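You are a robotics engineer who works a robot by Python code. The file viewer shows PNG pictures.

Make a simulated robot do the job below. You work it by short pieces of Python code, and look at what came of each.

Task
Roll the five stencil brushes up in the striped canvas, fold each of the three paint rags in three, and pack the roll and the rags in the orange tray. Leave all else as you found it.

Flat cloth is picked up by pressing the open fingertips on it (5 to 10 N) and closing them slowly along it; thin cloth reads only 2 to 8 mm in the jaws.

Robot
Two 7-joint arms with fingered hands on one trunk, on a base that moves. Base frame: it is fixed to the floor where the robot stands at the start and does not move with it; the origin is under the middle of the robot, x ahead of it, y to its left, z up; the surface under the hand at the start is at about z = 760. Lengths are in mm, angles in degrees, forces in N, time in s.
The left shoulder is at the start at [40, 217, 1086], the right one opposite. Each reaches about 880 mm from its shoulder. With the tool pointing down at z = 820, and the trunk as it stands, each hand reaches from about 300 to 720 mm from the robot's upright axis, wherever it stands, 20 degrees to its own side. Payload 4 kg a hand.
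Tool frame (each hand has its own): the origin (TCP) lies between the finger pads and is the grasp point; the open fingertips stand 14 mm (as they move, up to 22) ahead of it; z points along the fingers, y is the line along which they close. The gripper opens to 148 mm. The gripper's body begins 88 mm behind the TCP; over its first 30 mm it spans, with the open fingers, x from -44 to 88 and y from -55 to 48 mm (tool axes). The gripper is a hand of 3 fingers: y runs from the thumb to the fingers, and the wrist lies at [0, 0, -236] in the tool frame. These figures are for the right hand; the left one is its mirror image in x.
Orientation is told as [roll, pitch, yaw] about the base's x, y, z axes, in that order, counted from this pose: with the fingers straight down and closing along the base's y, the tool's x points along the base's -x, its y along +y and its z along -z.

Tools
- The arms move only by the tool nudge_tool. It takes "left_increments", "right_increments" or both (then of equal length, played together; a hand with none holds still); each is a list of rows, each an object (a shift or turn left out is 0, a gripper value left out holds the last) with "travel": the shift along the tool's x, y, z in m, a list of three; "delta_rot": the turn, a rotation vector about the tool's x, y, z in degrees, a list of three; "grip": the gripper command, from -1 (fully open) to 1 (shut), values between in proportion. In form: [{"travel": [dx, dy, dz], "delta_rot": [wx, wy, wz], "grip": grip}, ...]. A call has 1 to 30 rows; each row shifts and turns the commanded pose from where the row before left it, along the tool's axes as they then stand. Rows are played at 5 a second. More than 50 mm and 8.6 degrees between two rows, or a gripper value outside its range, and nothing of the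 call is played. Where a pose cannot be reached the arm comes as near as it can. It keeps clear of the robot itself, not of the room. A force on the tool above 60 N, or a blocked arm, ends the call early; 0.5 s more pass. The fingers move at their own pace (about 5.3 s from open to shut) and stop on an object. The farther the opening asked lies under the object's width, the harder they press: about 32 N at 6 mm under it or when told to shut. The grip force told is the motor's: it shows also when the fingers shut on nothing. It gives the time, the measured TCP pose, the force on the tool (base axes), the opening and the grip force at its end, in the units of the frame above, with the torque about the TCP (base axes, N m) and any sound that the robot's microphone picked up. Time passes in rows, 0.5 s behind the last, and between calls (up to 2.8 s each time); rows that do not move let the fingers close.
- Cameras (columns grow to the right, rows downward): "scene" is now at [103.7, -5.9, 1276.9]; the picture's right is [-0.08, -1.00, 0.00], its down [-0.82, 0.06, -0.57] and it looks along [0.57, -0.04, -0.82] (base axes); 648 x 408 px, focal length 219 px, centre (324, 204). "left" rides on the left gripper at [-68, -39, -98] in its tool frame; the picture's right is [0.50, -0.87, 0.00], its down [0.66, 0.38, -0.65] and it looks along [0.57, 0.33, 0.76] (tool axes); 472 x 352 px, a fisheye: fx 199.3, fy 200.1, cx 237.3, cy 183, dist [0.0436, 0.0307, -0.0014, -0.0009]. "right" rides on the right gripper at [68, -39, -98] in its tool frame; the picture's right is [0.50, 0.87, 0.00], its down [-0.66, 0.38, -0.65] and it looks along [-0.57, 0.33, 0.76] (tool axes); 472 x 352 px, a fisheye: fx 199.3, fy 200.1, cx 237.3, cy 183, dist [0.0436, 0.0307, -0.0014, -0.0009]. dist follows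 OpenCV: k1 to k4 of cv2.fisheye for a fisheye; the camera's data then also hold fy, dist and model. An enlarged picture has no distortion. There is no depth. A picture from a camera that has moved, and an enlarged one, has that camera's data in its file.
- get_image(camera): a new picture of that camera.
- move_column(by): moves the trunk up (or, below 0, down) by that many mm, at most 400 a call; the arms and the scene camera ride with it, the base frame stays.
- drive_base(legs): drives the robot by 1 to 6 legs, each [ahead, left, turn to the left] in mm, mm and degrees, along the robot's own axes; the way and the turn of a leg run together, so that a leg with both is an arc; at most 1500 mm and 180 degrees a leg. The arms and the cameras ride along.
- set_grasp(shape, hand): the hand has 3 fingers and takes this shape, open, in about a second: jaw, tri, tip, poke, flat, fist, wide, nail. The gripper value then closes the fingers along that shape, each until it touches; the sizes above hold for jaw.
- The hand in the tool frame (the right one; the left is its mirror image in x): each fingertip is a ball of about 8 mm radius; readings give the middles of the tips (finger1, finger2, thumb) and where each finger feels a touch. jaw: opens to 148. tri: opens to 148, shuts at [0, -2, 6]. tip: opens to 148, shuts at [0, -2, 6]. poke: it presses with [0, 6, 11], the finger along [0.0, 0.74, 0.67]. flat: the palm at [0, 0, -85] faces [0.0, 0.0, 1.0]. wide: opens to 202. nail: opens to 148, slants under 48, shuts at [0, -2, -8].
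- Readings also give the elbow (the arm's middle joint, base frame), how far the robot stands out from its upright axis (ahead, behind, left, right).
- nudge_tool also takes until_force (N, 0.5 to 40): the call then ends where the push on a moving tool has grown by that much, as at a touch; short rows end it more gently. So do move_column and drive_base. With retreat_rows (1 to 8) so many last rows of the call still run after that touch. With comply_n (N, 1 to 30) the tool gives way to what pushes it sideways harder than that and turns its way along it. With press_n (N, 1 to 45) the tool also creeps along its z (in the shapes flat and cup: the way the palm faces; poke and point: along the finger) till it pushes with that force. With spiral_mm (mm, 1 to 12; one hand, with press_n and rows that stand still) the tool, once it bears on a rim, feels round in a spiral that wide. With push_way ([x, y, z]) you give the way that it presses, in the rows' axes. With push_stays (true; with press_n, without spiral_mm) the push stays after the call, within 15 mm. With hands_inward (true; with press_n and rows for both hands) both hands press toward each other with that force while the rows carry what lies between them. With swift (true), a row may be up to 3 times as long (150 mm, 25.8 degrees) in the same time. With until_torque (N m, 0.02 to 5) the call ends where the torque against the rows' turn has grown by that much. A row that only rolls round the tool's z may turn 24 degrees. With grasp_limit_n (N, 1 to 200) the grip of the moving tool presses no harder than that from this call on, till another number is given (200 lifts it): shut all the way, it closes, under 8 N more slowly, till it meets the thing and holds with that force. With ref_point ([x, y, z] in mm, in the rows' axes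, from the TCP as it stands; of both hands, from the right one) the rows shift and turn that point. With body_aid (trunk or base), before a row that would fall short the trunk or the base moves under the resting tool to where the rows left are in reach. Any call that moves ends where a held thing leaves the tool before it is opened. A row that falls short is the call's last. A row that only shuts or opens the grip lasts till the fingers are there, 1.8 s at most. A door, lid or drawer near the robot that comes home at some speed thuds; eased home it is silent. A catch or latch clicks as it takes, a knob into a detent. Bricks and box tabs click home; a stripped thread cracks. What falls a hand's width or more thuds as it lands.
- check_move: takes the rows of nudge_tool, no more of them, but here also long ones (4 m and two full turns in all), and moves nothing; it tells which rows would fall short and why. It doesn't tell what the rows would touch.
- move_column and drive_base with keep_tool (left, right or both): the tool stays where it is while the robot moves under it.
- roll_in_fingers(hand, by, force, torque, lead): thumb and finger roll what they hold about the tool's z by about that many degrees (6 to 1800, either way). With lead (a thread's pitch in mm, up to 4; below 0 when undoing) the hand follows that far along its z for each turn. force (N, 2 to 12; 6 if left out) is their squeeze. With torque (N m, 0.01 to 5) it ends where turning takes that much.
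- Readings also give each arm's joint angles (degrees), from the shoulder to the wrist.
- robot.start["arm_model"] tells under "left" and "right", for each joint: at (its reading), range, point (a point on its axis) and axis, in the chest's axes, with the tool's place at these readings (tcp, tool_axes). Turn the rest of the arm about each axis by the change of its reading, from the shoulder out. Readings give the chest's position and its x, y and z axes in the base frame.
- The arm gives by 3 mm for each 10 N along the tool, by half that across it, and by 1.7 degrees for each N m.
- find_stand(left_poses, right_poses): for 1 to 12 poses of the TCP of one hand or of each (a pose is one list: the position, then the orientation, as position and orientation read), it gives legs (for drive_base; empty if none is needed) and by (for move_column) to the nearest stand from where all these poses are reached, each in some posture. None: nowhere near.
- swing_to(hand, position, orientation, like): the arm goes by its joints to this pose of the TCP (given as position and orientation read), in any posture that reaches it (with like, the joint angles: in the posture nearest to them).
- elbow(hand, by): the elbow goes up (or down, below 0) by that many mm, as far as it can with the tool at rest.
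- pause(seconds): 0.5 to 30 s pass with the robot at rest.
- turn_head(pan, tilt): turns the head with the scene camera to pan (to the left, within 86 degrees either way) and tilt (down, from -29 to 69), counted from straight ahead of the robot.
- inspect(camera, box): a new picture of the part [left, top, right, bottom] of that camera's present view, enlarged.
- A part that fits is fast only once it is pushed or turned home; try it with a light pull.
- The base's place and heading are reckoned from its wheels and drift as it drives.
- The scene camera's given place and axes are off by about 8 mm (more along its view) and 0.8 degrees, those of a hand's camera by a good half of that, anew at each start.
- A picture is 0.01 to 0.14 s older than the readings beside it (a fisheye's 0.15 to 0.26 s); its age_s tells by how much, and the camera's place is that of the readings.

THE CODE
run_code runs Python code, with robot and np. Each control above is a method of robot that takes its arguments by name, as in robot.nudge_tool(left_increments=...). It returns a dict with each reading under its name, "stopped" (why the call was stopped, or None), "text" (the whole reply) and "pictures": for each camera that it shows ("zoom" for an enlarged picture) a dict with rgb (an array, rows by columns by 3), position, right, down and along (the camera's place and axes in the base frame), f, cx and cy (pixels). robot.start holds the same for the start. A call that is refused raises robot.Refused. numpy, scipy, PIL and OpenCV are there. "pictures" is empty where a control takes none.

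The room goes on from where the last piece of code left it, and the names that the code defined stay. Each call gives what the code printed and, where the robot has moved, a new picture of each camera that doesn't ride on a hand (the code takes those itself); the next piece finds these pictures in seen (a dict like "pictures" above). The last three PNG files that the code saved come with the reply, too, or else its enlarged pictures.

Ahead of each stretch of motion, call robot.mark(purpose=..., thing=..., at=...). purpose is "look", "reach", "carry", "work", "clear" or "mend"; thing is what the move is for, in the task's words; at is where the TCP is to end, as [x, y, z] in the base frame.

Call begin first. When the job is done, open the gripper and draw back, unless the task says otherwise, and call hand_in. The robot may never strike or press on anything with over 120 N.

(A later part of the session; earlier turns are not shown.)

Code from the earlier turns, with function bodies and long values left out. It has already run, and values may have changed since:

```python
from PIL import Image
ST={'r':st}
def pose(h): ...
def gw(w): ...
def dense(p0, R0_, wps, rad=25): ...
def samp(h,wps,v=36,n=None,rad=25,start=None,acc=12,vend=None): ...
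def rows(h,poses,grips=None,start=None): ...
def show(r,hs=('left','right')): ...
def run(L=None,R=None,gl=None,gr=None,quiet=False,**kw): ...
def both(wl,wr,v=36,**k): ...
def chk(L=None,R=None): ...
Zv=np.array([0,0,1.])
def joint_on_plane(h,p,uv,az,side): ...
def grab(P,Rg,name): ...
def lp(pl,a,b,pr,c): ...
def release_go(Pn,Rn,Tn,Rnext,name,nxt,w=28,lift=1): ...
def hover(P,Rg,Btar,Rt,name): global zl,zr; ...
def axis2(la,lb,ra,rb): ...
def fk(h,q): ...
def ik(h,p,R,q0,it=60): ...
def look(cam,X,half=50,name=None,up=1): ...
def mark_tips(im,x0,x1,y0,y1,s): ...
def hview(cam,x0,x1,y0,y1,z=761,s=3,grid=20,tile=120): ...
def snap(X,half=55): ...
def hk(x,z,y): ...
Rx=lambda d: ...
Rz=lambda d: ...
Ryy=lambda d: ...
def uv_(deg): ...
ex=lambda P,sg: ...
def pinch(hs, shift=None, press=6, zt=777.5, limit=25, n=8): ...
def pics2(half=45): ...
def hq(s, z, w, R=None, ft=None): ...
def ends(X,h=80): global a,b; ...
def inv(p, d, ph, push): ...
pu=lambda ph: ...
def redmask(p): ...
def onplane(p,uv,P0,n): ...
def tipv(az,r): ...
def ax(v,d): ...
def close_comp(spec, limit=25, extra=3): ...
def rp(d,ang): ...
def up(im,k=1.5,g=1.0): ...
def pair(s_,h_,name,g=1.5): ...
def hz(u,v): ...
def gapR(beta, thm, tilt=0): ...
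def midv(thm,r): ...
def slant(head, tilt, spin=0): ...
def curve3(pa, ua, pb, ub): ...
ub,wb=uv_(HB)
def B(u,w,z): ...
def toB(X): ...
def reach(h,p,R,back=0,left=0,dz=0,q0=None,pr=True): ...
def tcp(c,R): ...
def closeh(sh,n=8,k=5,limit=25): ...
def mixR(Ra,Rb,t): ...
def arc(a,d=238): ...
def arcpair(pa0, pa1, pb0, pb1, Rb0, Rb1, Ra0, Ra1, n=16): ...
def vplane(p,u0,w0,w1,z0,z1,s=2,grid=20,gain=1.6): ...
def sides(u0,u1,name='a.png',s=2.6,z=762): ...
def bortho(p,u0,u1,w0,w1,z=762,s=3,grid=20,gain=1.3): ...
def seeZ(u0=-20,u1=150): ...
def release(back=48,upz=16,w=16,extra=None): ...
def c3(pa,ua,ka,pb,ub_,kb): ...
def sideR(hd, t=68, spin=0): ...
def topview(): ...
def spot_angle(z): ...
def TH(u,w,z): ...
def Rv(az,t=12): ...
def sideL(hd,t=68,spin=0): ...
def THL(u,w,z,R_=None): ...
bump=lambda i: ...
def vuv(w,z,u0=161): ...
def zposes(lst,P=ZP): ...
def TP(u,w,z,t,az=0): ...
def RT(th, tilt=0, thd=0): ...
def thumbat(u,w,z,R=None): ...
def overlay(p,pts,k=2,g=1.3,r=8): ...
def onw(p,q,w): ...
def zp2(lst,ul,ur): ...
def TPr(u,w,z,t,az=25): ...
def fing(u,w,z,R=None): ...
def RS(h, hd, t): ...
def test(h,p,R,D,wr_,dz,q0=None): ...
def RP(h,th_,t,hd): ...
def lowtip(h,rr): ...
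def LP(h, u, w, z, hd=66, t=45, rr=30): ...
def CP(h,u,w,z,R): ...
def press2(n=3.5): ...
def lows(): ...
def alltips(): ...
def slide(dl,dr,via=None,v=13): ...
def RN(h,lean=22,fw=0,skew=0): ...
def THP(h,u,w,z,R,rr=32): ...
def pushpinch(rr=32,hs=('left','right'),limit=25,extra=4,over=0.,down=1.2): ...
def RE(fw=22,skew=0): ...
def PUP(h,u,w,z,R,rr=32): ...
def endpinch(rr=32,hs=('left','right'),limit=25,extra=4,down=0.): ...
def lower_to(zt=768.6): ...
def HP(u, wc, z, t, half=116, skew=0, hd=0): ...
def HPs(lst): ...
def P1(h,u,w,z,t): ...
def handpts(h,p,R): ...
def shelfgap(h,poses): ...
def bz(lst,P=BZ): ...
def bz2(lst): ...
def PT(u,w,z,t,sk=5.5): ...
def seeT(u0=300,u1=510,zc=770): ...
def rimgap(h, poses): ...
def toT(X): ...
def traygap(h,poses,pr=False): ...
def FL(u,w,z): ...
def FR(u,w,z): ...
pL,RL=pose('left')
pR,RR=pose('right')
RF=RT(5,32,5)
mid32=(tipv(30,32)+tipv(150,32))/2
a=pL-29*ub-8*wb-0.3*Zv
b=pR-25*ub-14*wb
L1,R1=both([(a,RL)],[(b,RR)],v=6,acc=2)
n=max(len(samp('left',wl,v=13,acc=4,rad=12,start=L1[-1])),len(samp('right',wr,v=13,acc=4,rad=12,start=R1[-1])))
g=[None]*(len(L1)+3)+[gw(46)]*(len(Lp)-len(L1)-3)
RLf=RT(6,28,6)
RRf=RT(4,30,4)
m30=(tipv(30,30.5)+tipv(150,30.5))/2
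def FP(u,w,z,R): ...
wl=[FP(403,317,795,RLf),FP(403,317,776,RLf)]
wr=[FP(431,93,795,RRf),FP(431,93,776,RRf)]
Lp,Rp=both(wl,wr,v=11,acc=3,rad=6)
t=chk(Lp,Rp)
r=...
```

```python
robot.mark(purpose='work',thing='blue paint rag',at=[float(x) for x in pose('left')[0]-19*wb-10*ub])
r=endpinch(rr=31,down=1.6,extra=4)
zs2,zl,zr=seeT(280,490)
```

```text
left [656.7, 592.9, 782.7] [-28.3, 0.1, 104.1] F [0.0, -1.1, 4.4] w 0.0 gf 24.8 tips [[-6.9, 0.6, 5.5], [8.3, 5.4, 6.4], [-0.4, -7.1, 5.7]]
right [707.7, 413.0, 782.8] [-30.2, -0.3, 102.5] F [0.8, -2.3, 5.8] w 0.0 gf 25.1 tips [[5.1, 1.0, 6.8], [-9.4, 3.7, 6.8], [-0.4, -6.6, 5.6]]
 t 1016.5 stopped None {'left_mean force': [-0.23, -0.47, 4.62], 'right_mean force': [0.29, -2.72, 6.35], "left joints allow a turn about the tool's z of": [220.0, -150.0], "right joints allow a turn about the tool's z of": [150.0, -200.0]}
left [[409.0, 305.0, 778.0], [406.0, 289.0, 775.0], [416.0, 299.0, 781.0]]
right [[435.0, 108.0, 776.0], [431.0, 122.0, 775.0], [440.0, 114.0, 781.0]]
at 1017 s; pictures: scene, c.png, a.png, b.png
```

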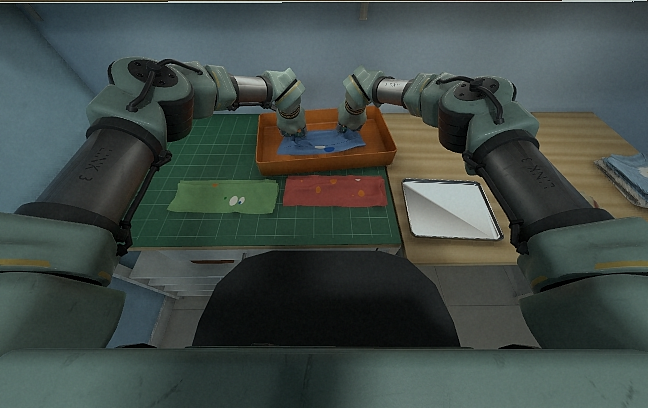

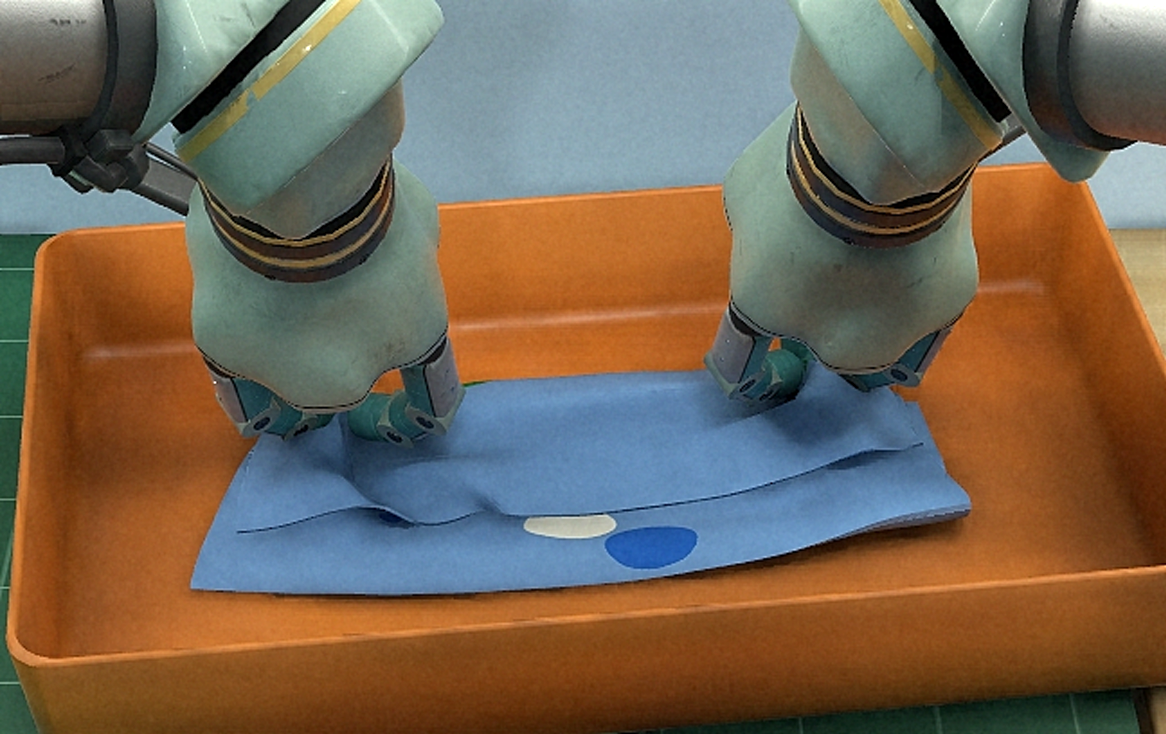

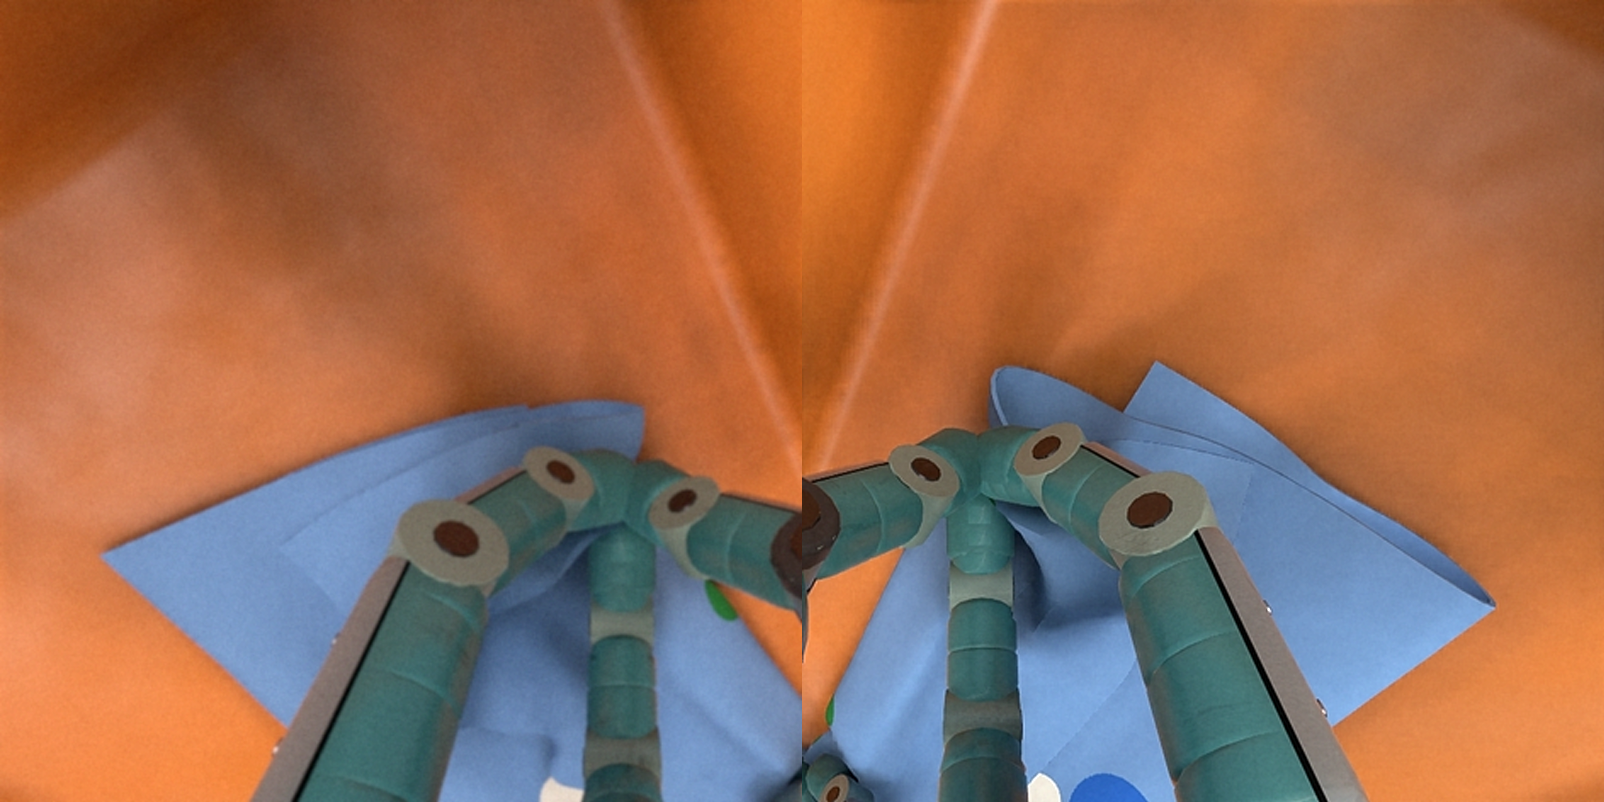

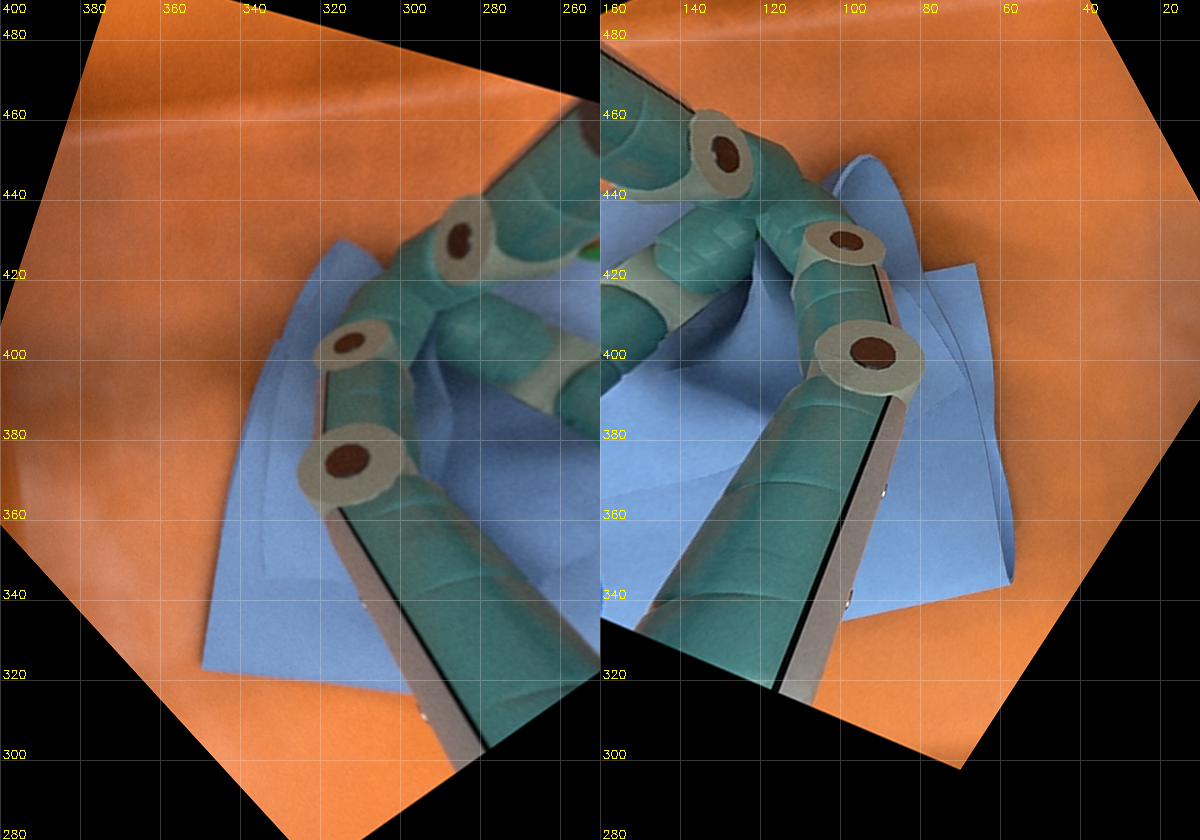

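```python
a=look('left',B(408,297,777),45); b=look('right',B(433,115,777),45)
Image.fromarray(np.hstack([up(a['rgb'],1.7,1.6),up(b['rgb'],1.7,1.6)])).save('a.png')
zs=look('scene',B(400,297,780),14); zs3=look('scene',B(425,115,780),14)
Image.fromarray(np.hstack([up(zs['rgb'],1.25,2.0),up(zs3['rgb'],1.25,2.0)])).save('c.png')
```

```text
at 1017 s; pictures: a.png, c.png
```

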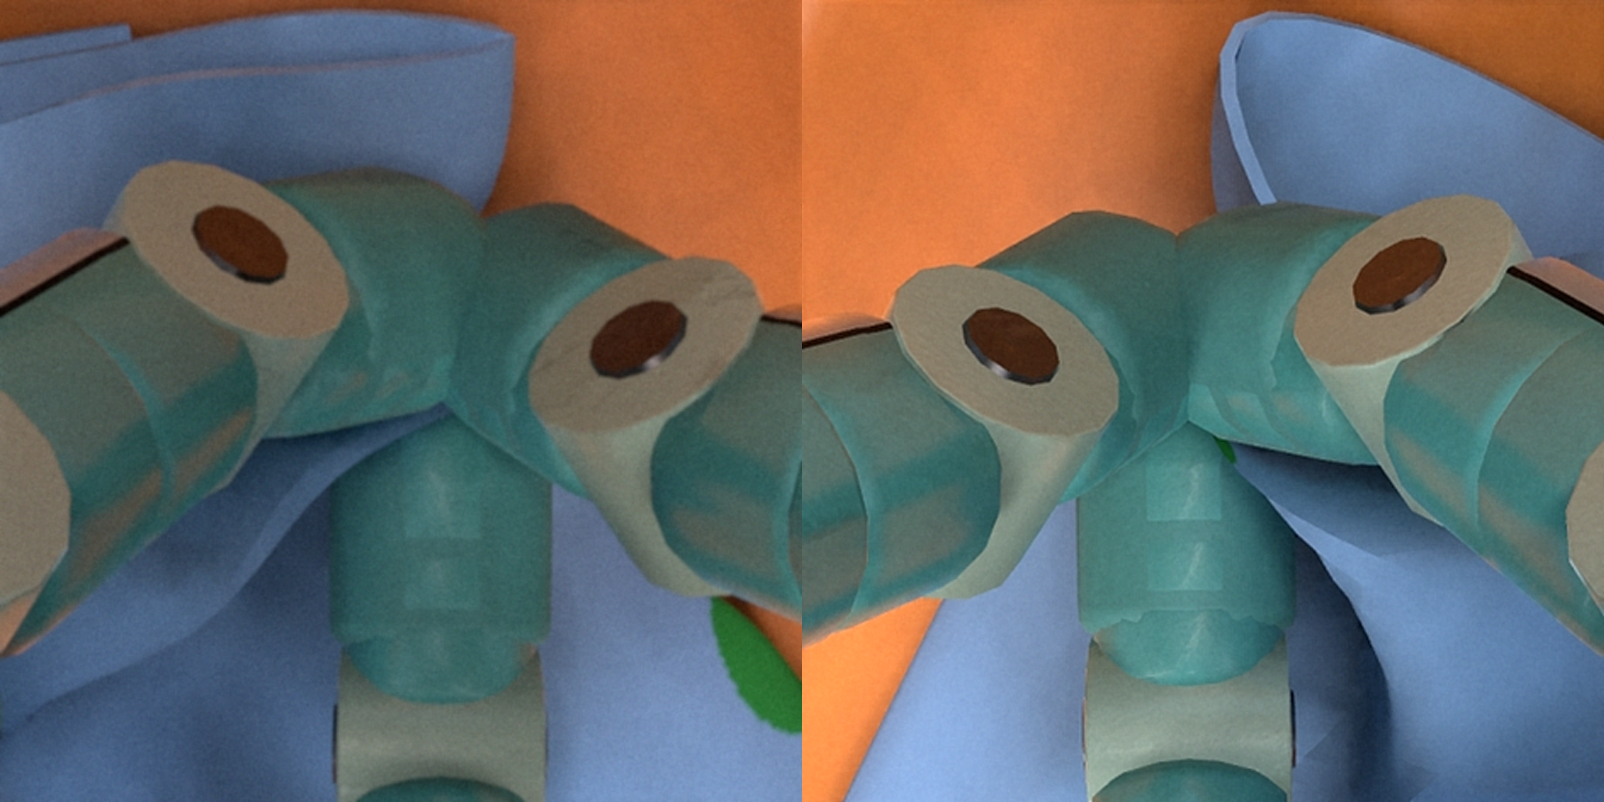

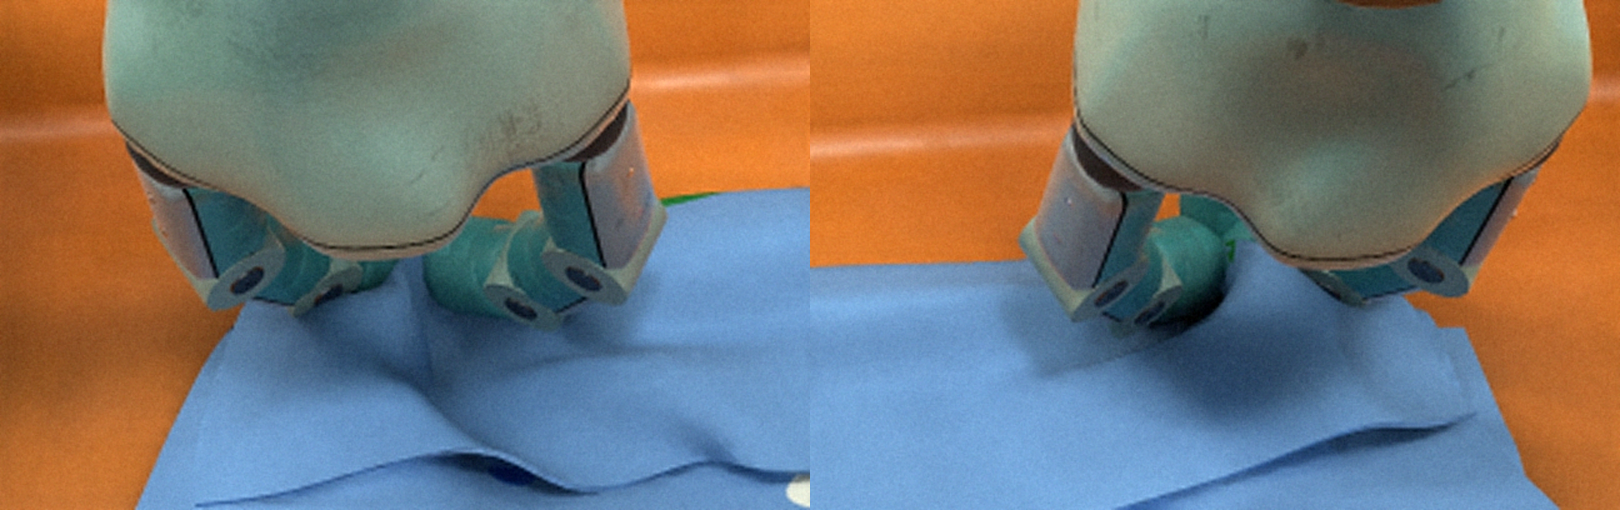

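```python
pL,RL=pose('left'); pR,RR=pose('right')
robot.mark(purpose='mend',thing='blue paint rag',at=[float(x) for x in pL+38*Zv-8*ub])
Lp,Rp=both([(pL+22*Zv-2*ub,RL),(pL+40*Zv-9*ub,RL)],[(pR+22*Zv-2*ub,RR),(pR+40*Zv-9*ub,RR)],v=7,acc=2.5,rad=8)
r=run(Lp,Rp); alltips()
zs2,zl,zr=seeT(280,490)
```

```text
left [647.5, 591.4, 819.3] [-28.1, 0.0, 104.1] F [-0.7, -0.9, -2.1] w 0.0 gf 25.1 tips [[-6.5, 0.6, 7.0], [8.3, 5.4, 6.4], [-0.4, -7.1, 5.7]]
right [698.5, 411.0, 820.4] [-30.0, -0.3, 102.4] F [0.4, -1.5, 0.6] w 0.0 gf 25.1 tips [[5.8, 1.5, 5.8], [-7.6, 3.7, 7.1], [-0.4, -6.6, 5.6]]
 t 1018.9 stopped None {"left joints allow a turn about the tool's z of": [220.0, -150.0], "right joints allow a turn about the tool's z of": [160.0, -200.0]}
left [[400.0, 305.0, 813.0], [397.0, 289.0, 811.0], [407.0, 299.0, 818.0]]
right [[424.0, 106.0, 815.0], [422.0, 120.0, 812.0], [431.0, 113.0, 819.0]]
at 1019 s; pictures: scene, c.png, a.png, b.png
```

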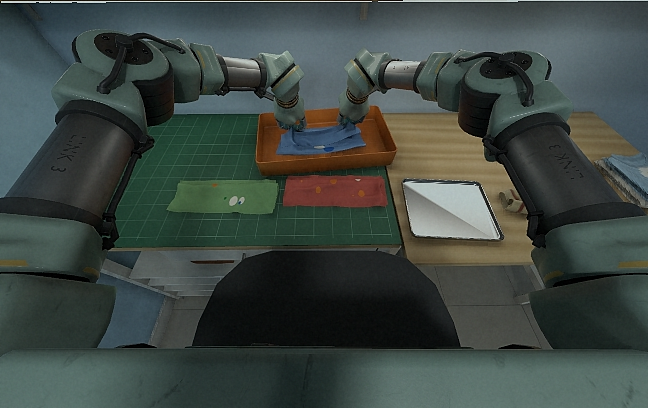

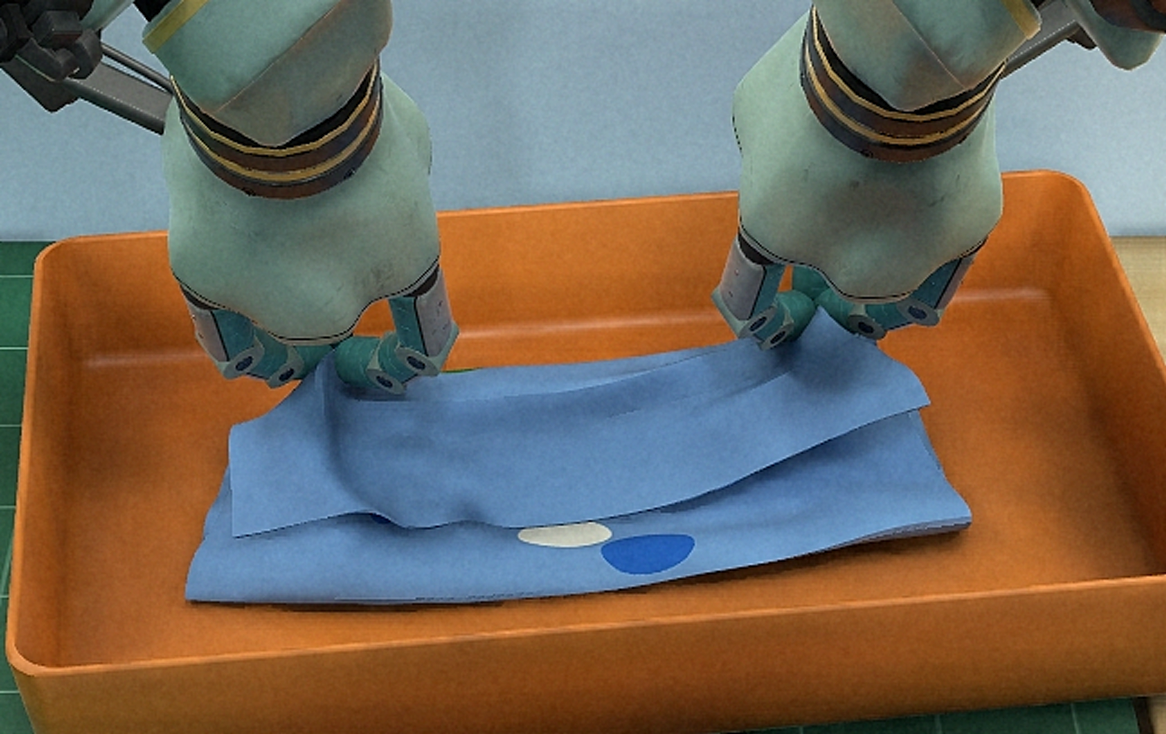

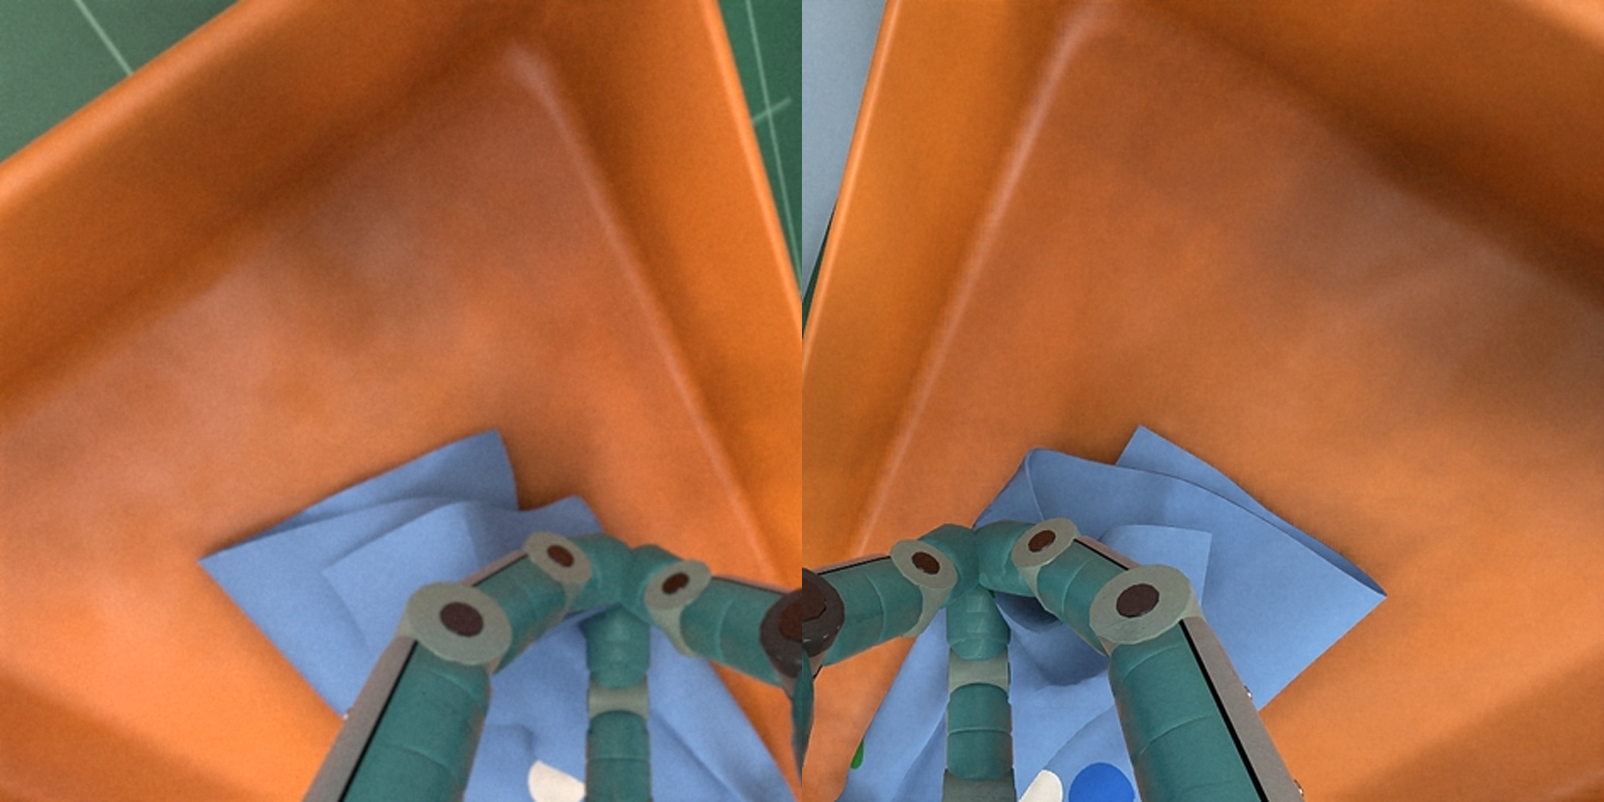

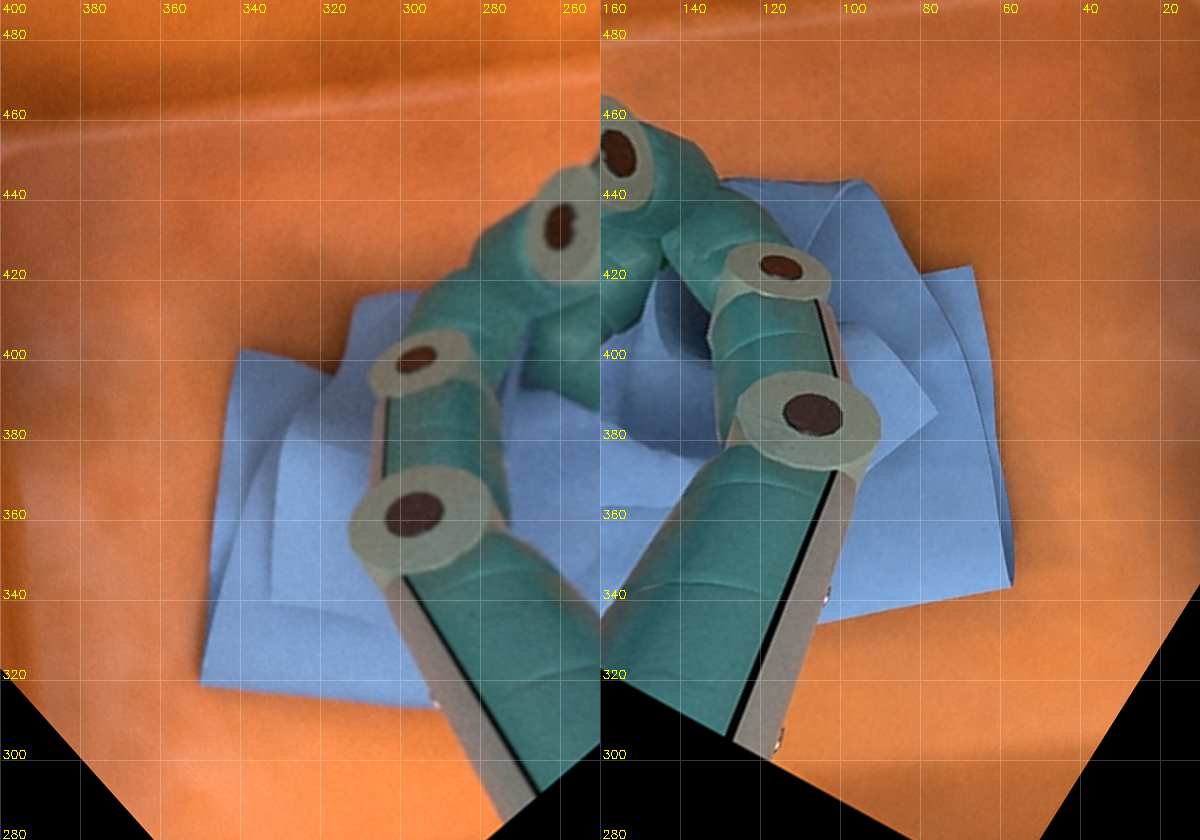

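```python
pL,RL=pose('left'); pR,RR=pose('right')
robot.mark(purpose='work',thing='blue paint rag',at=[float(x) for x in pL-31*ub+14*wb-15*Zv])
wl=[(pL-18*ub+7*wb+3*Zv,RL),(pL-34*ub+13*wb-6*Zv,RL),(pL-33*ub+14*wb-15*Zv,RL)]
wr=[(pR-22*ub-7*wb+3*Zv,RR),(pR-41*ub-14*wb-6*Zv,RR),(pR-40*ub-15*wb-15*Zv,RR)]
Lp,Rp=both(wl,wr,v=6,acc=2,rad=8)
r=run(Lp,Rp); alltips()
zs2,zl,zr=seeT(270,480)
```

```text
left [612.7, 598.5, 804.2] [-28.1, 0.3, 104.0] F [0.1, -6.2, -0.9] w 0.0 gf 24.9 tips [[-6.5, 0.6, 7.0], [8.3, 5.4, 6.4], [-0.4, -7.1, 5.7]]
right [659.9, 393.0, 805.7] [-30.0, -0.5, 102.6] F [-1.0, 3.1, 1.1] w 0.0 gf 24.9 tips [[5.8, 1.5, 5.8], [-7.6, 3.7, 7.1], [-0.4, -6.6, 5.6]]
 t 1022.0 stopped None {"left joints allow a turn about the tool's z of": [230.0, -140.0], "right joints allow a turn about the tool's z of": [150.0, -220.0]}
left [[367.0, 317.0, 798.0], [364.0, 301.0, 796.0], [373.0, 311.0, 803.0]]
right [[383.0, 94.0, 800.0], [381.0, 107.0, 798.0], [390.0, 101.0, 804.0]]
at 1022 s; pictures: scene, c.png, a.png, b.png
```

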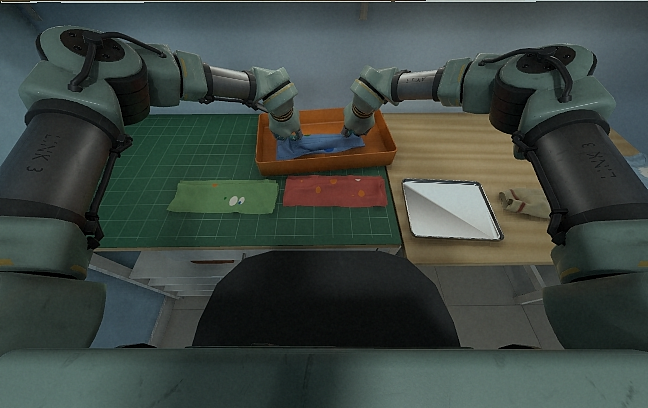

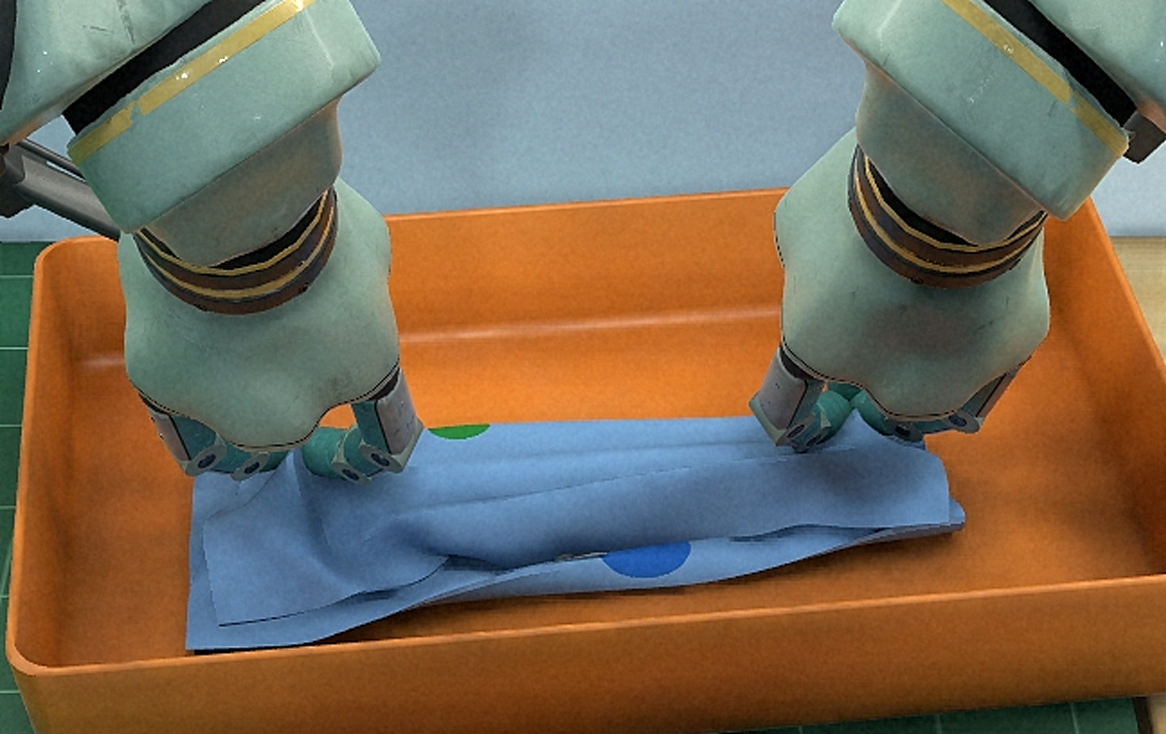

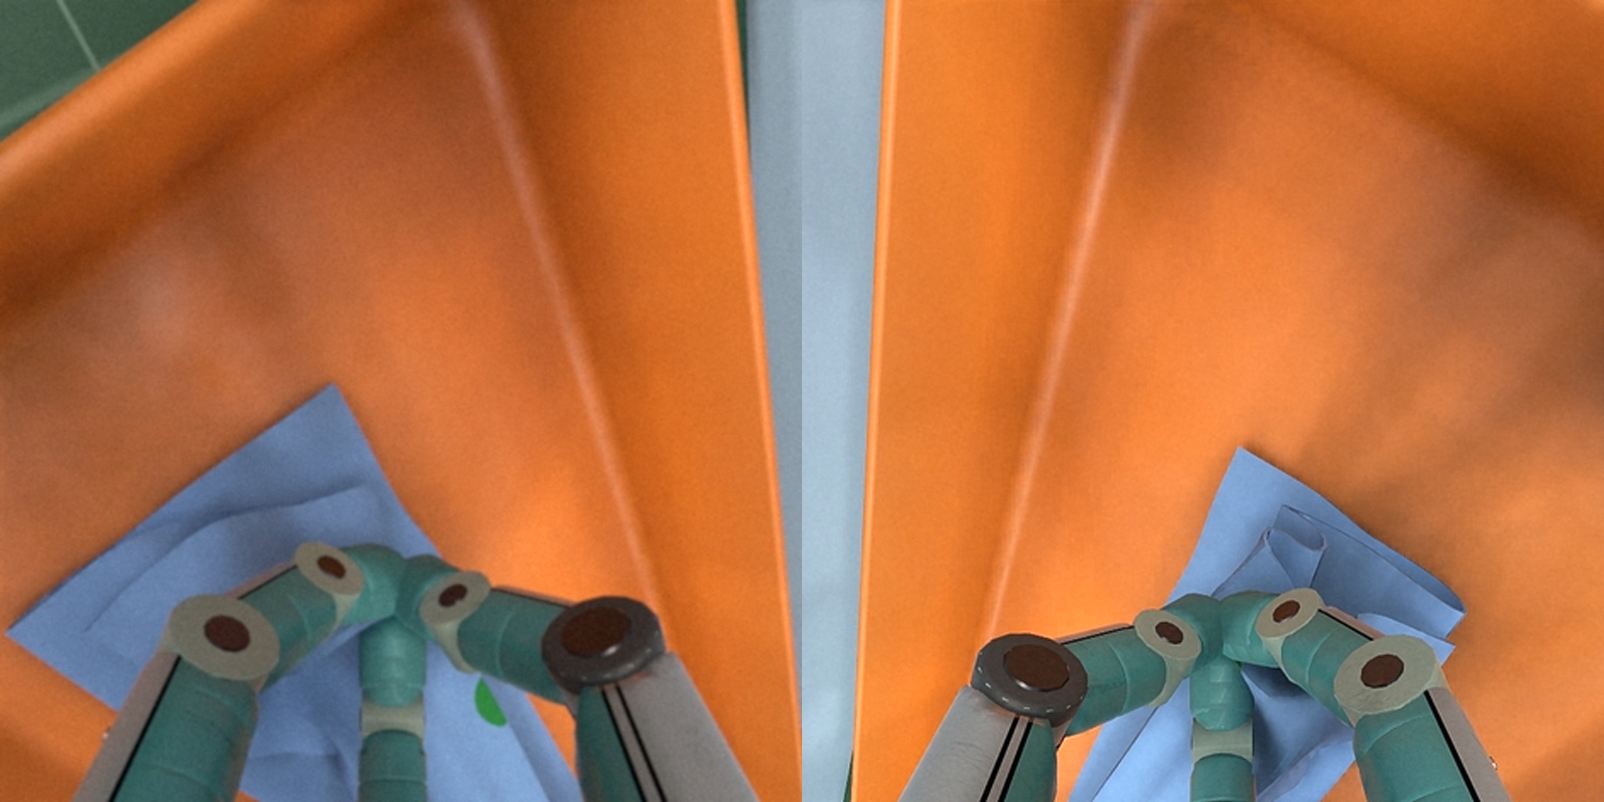

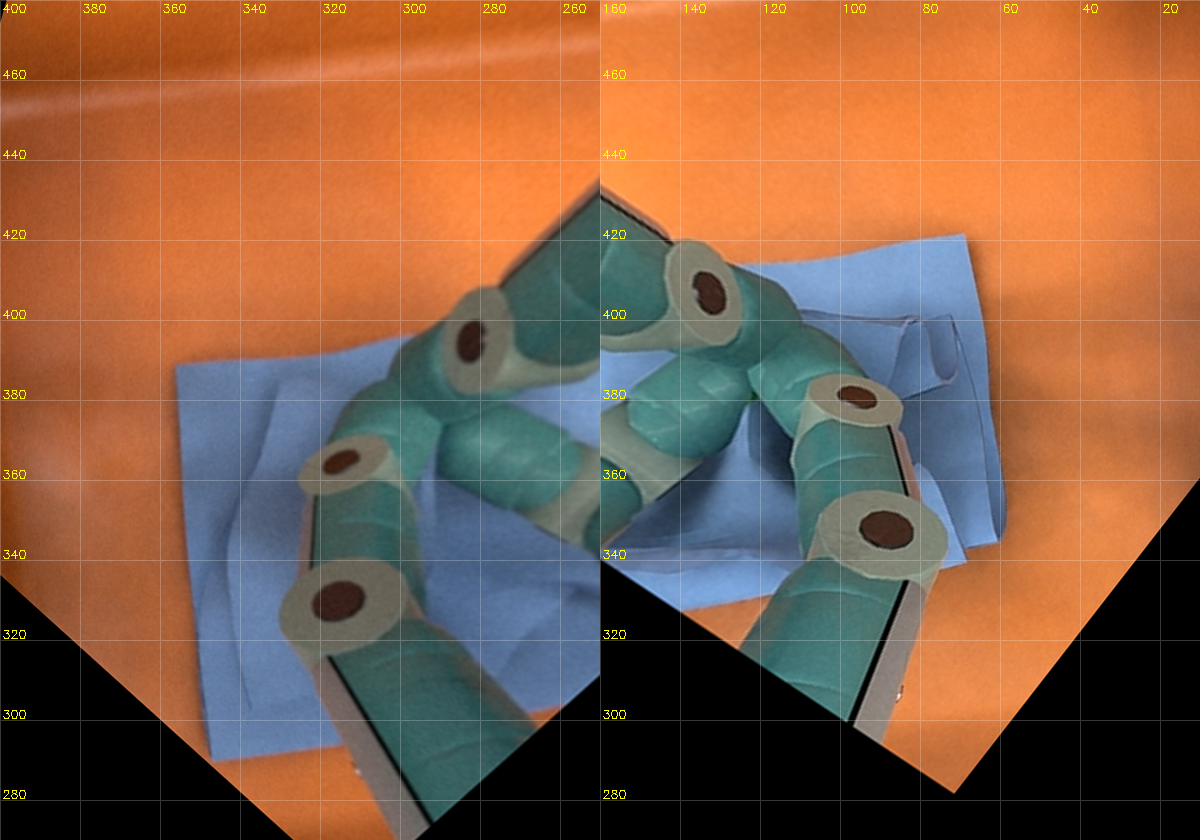

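```python
a=look('left',B(345,325,775),80); b=look('right',B(380,85,777),70)
Image.fromarray(np.hstack([up(a['rgb'],1.7,1.7),up(b['rgb'],1.7,1.7)])).save('a.png')
zs=look('scene',B(335,205,780),31)
Image.fromarray(up(zs['rgb'],2.4,2.0)).save('c.png')
Image.fromarray(bortho(zs,260,440,40,370,z=768,s=4.5,gain=2.0)).save('b.png')
```

```text
at 1022 s; pictures: a.png, c.png, b.png
```

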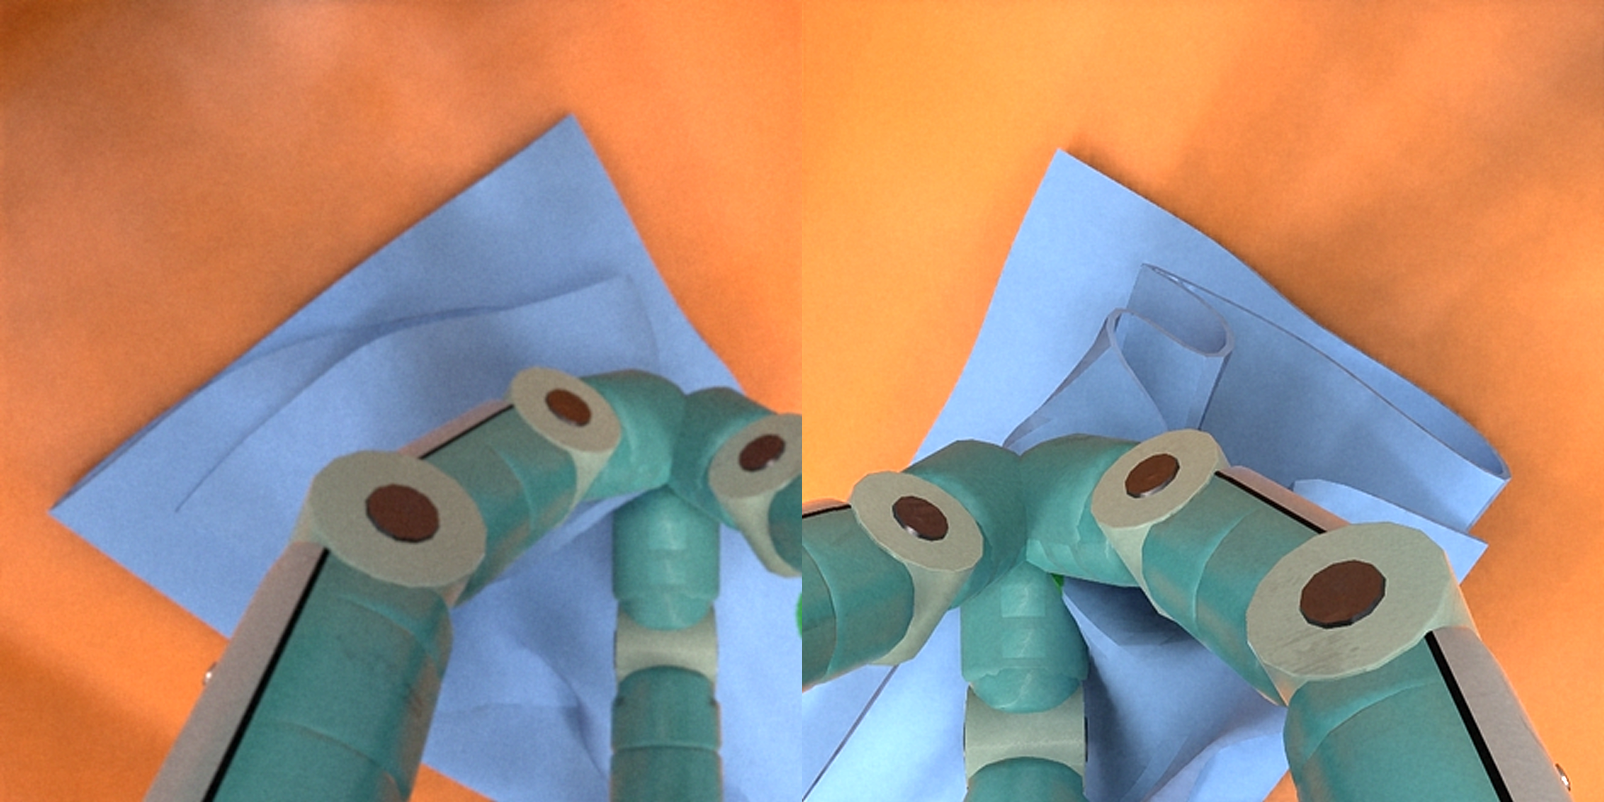

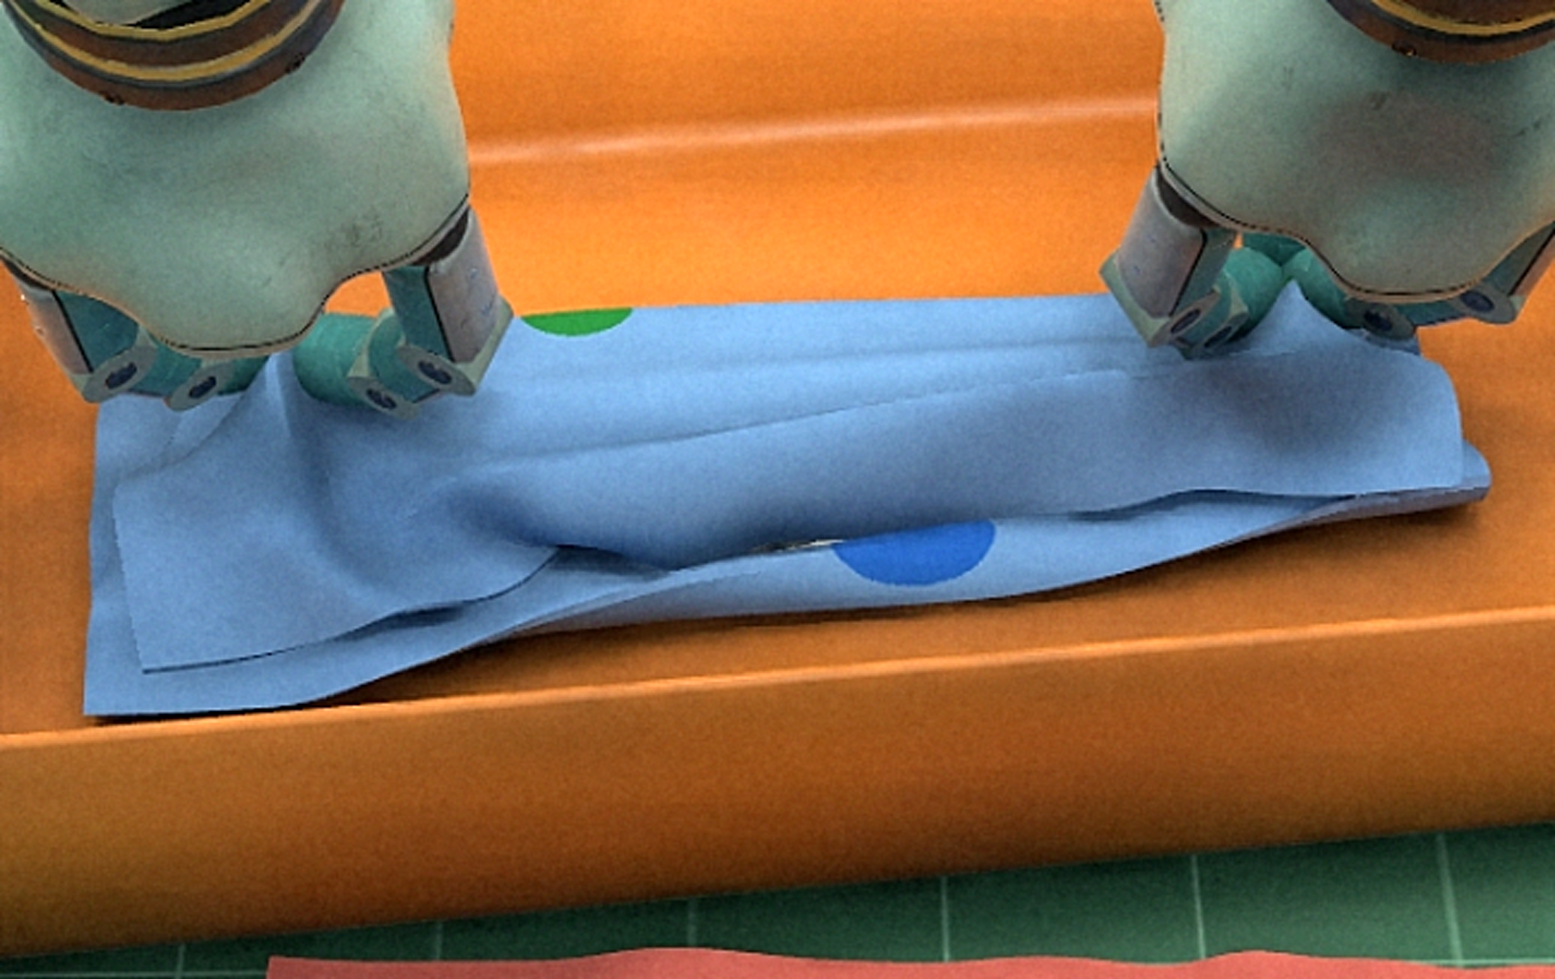

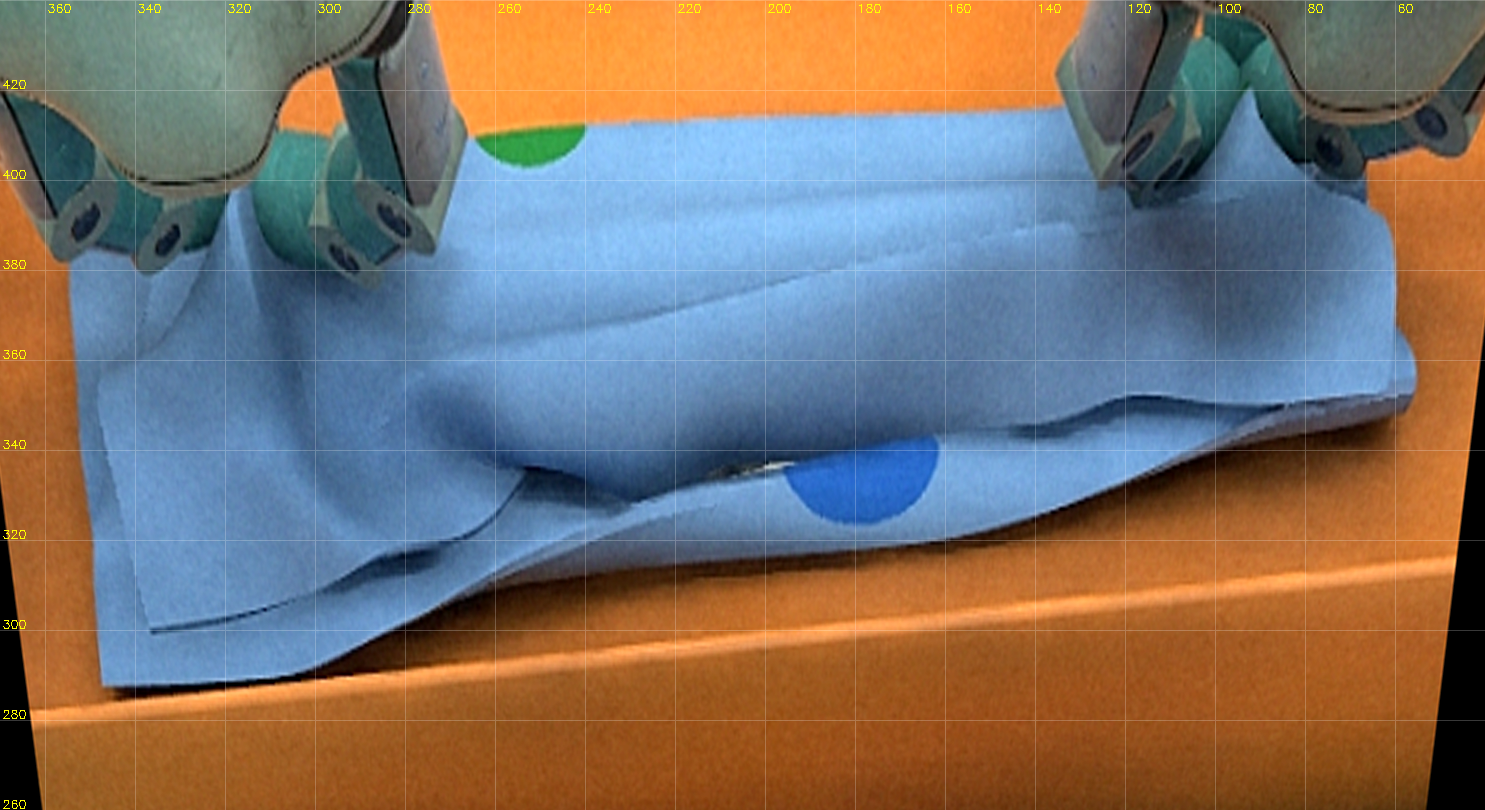

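```python
pL,RL=pose('left'); pR,RR=pose('right')
def PC(h,u,w,z,t,sk=5.5):
    R=RT(sk,t,sk); return (B(u,w,z)-6*R[:,2],R)
wl=[PC('left',366,307,825,28),PC('left',345,305,878,30),PC('left',322,303,880,32)]
wr=[PC('right',386,103,827,30),PC('right',367,101,882,30),PC('right',344,99,884,32)]
Lp,Rp=both(wl,wr,v=10,acc=3,rad=15)
print(len(Lp),traygap('left',Lp,1),traygap('right',Rp,1),shelfgap('left',Lp),shelfgap('right',Rp)); t=chk(Lp,Rp)
robot.mark(purpose='mend',thing='blue paint rag',at=[float(x) for x in wl[-1][0]])
if 'every row' in t and min(shelfgap('left',Lp),shelfgap('right',Rp))>15:
    r=run(Lp,Rp); alltips()
    zs2,zl,zr=seeT(250,460,765)
```

```text
15 (29, (np.int64(10), array([-40., 174., 829.]))) (45, (np.int64(27), array([-89., -93., 869.]))) 30 13
every row is in reach
left fingertips at the last pose, as now bent (base frame): [[571.0, 594.0, 880.0], [570.0, 577.0, 878.0], [578.0, 588.0, 884.0]]
right fingertips at the last pose, as now bent (base frame): [[624.0, 380.0, 882.0], [620.0, 393.0, 880.0], [630.0, 387.0, 887.0]]
at 1022 s; pictures: scene
```

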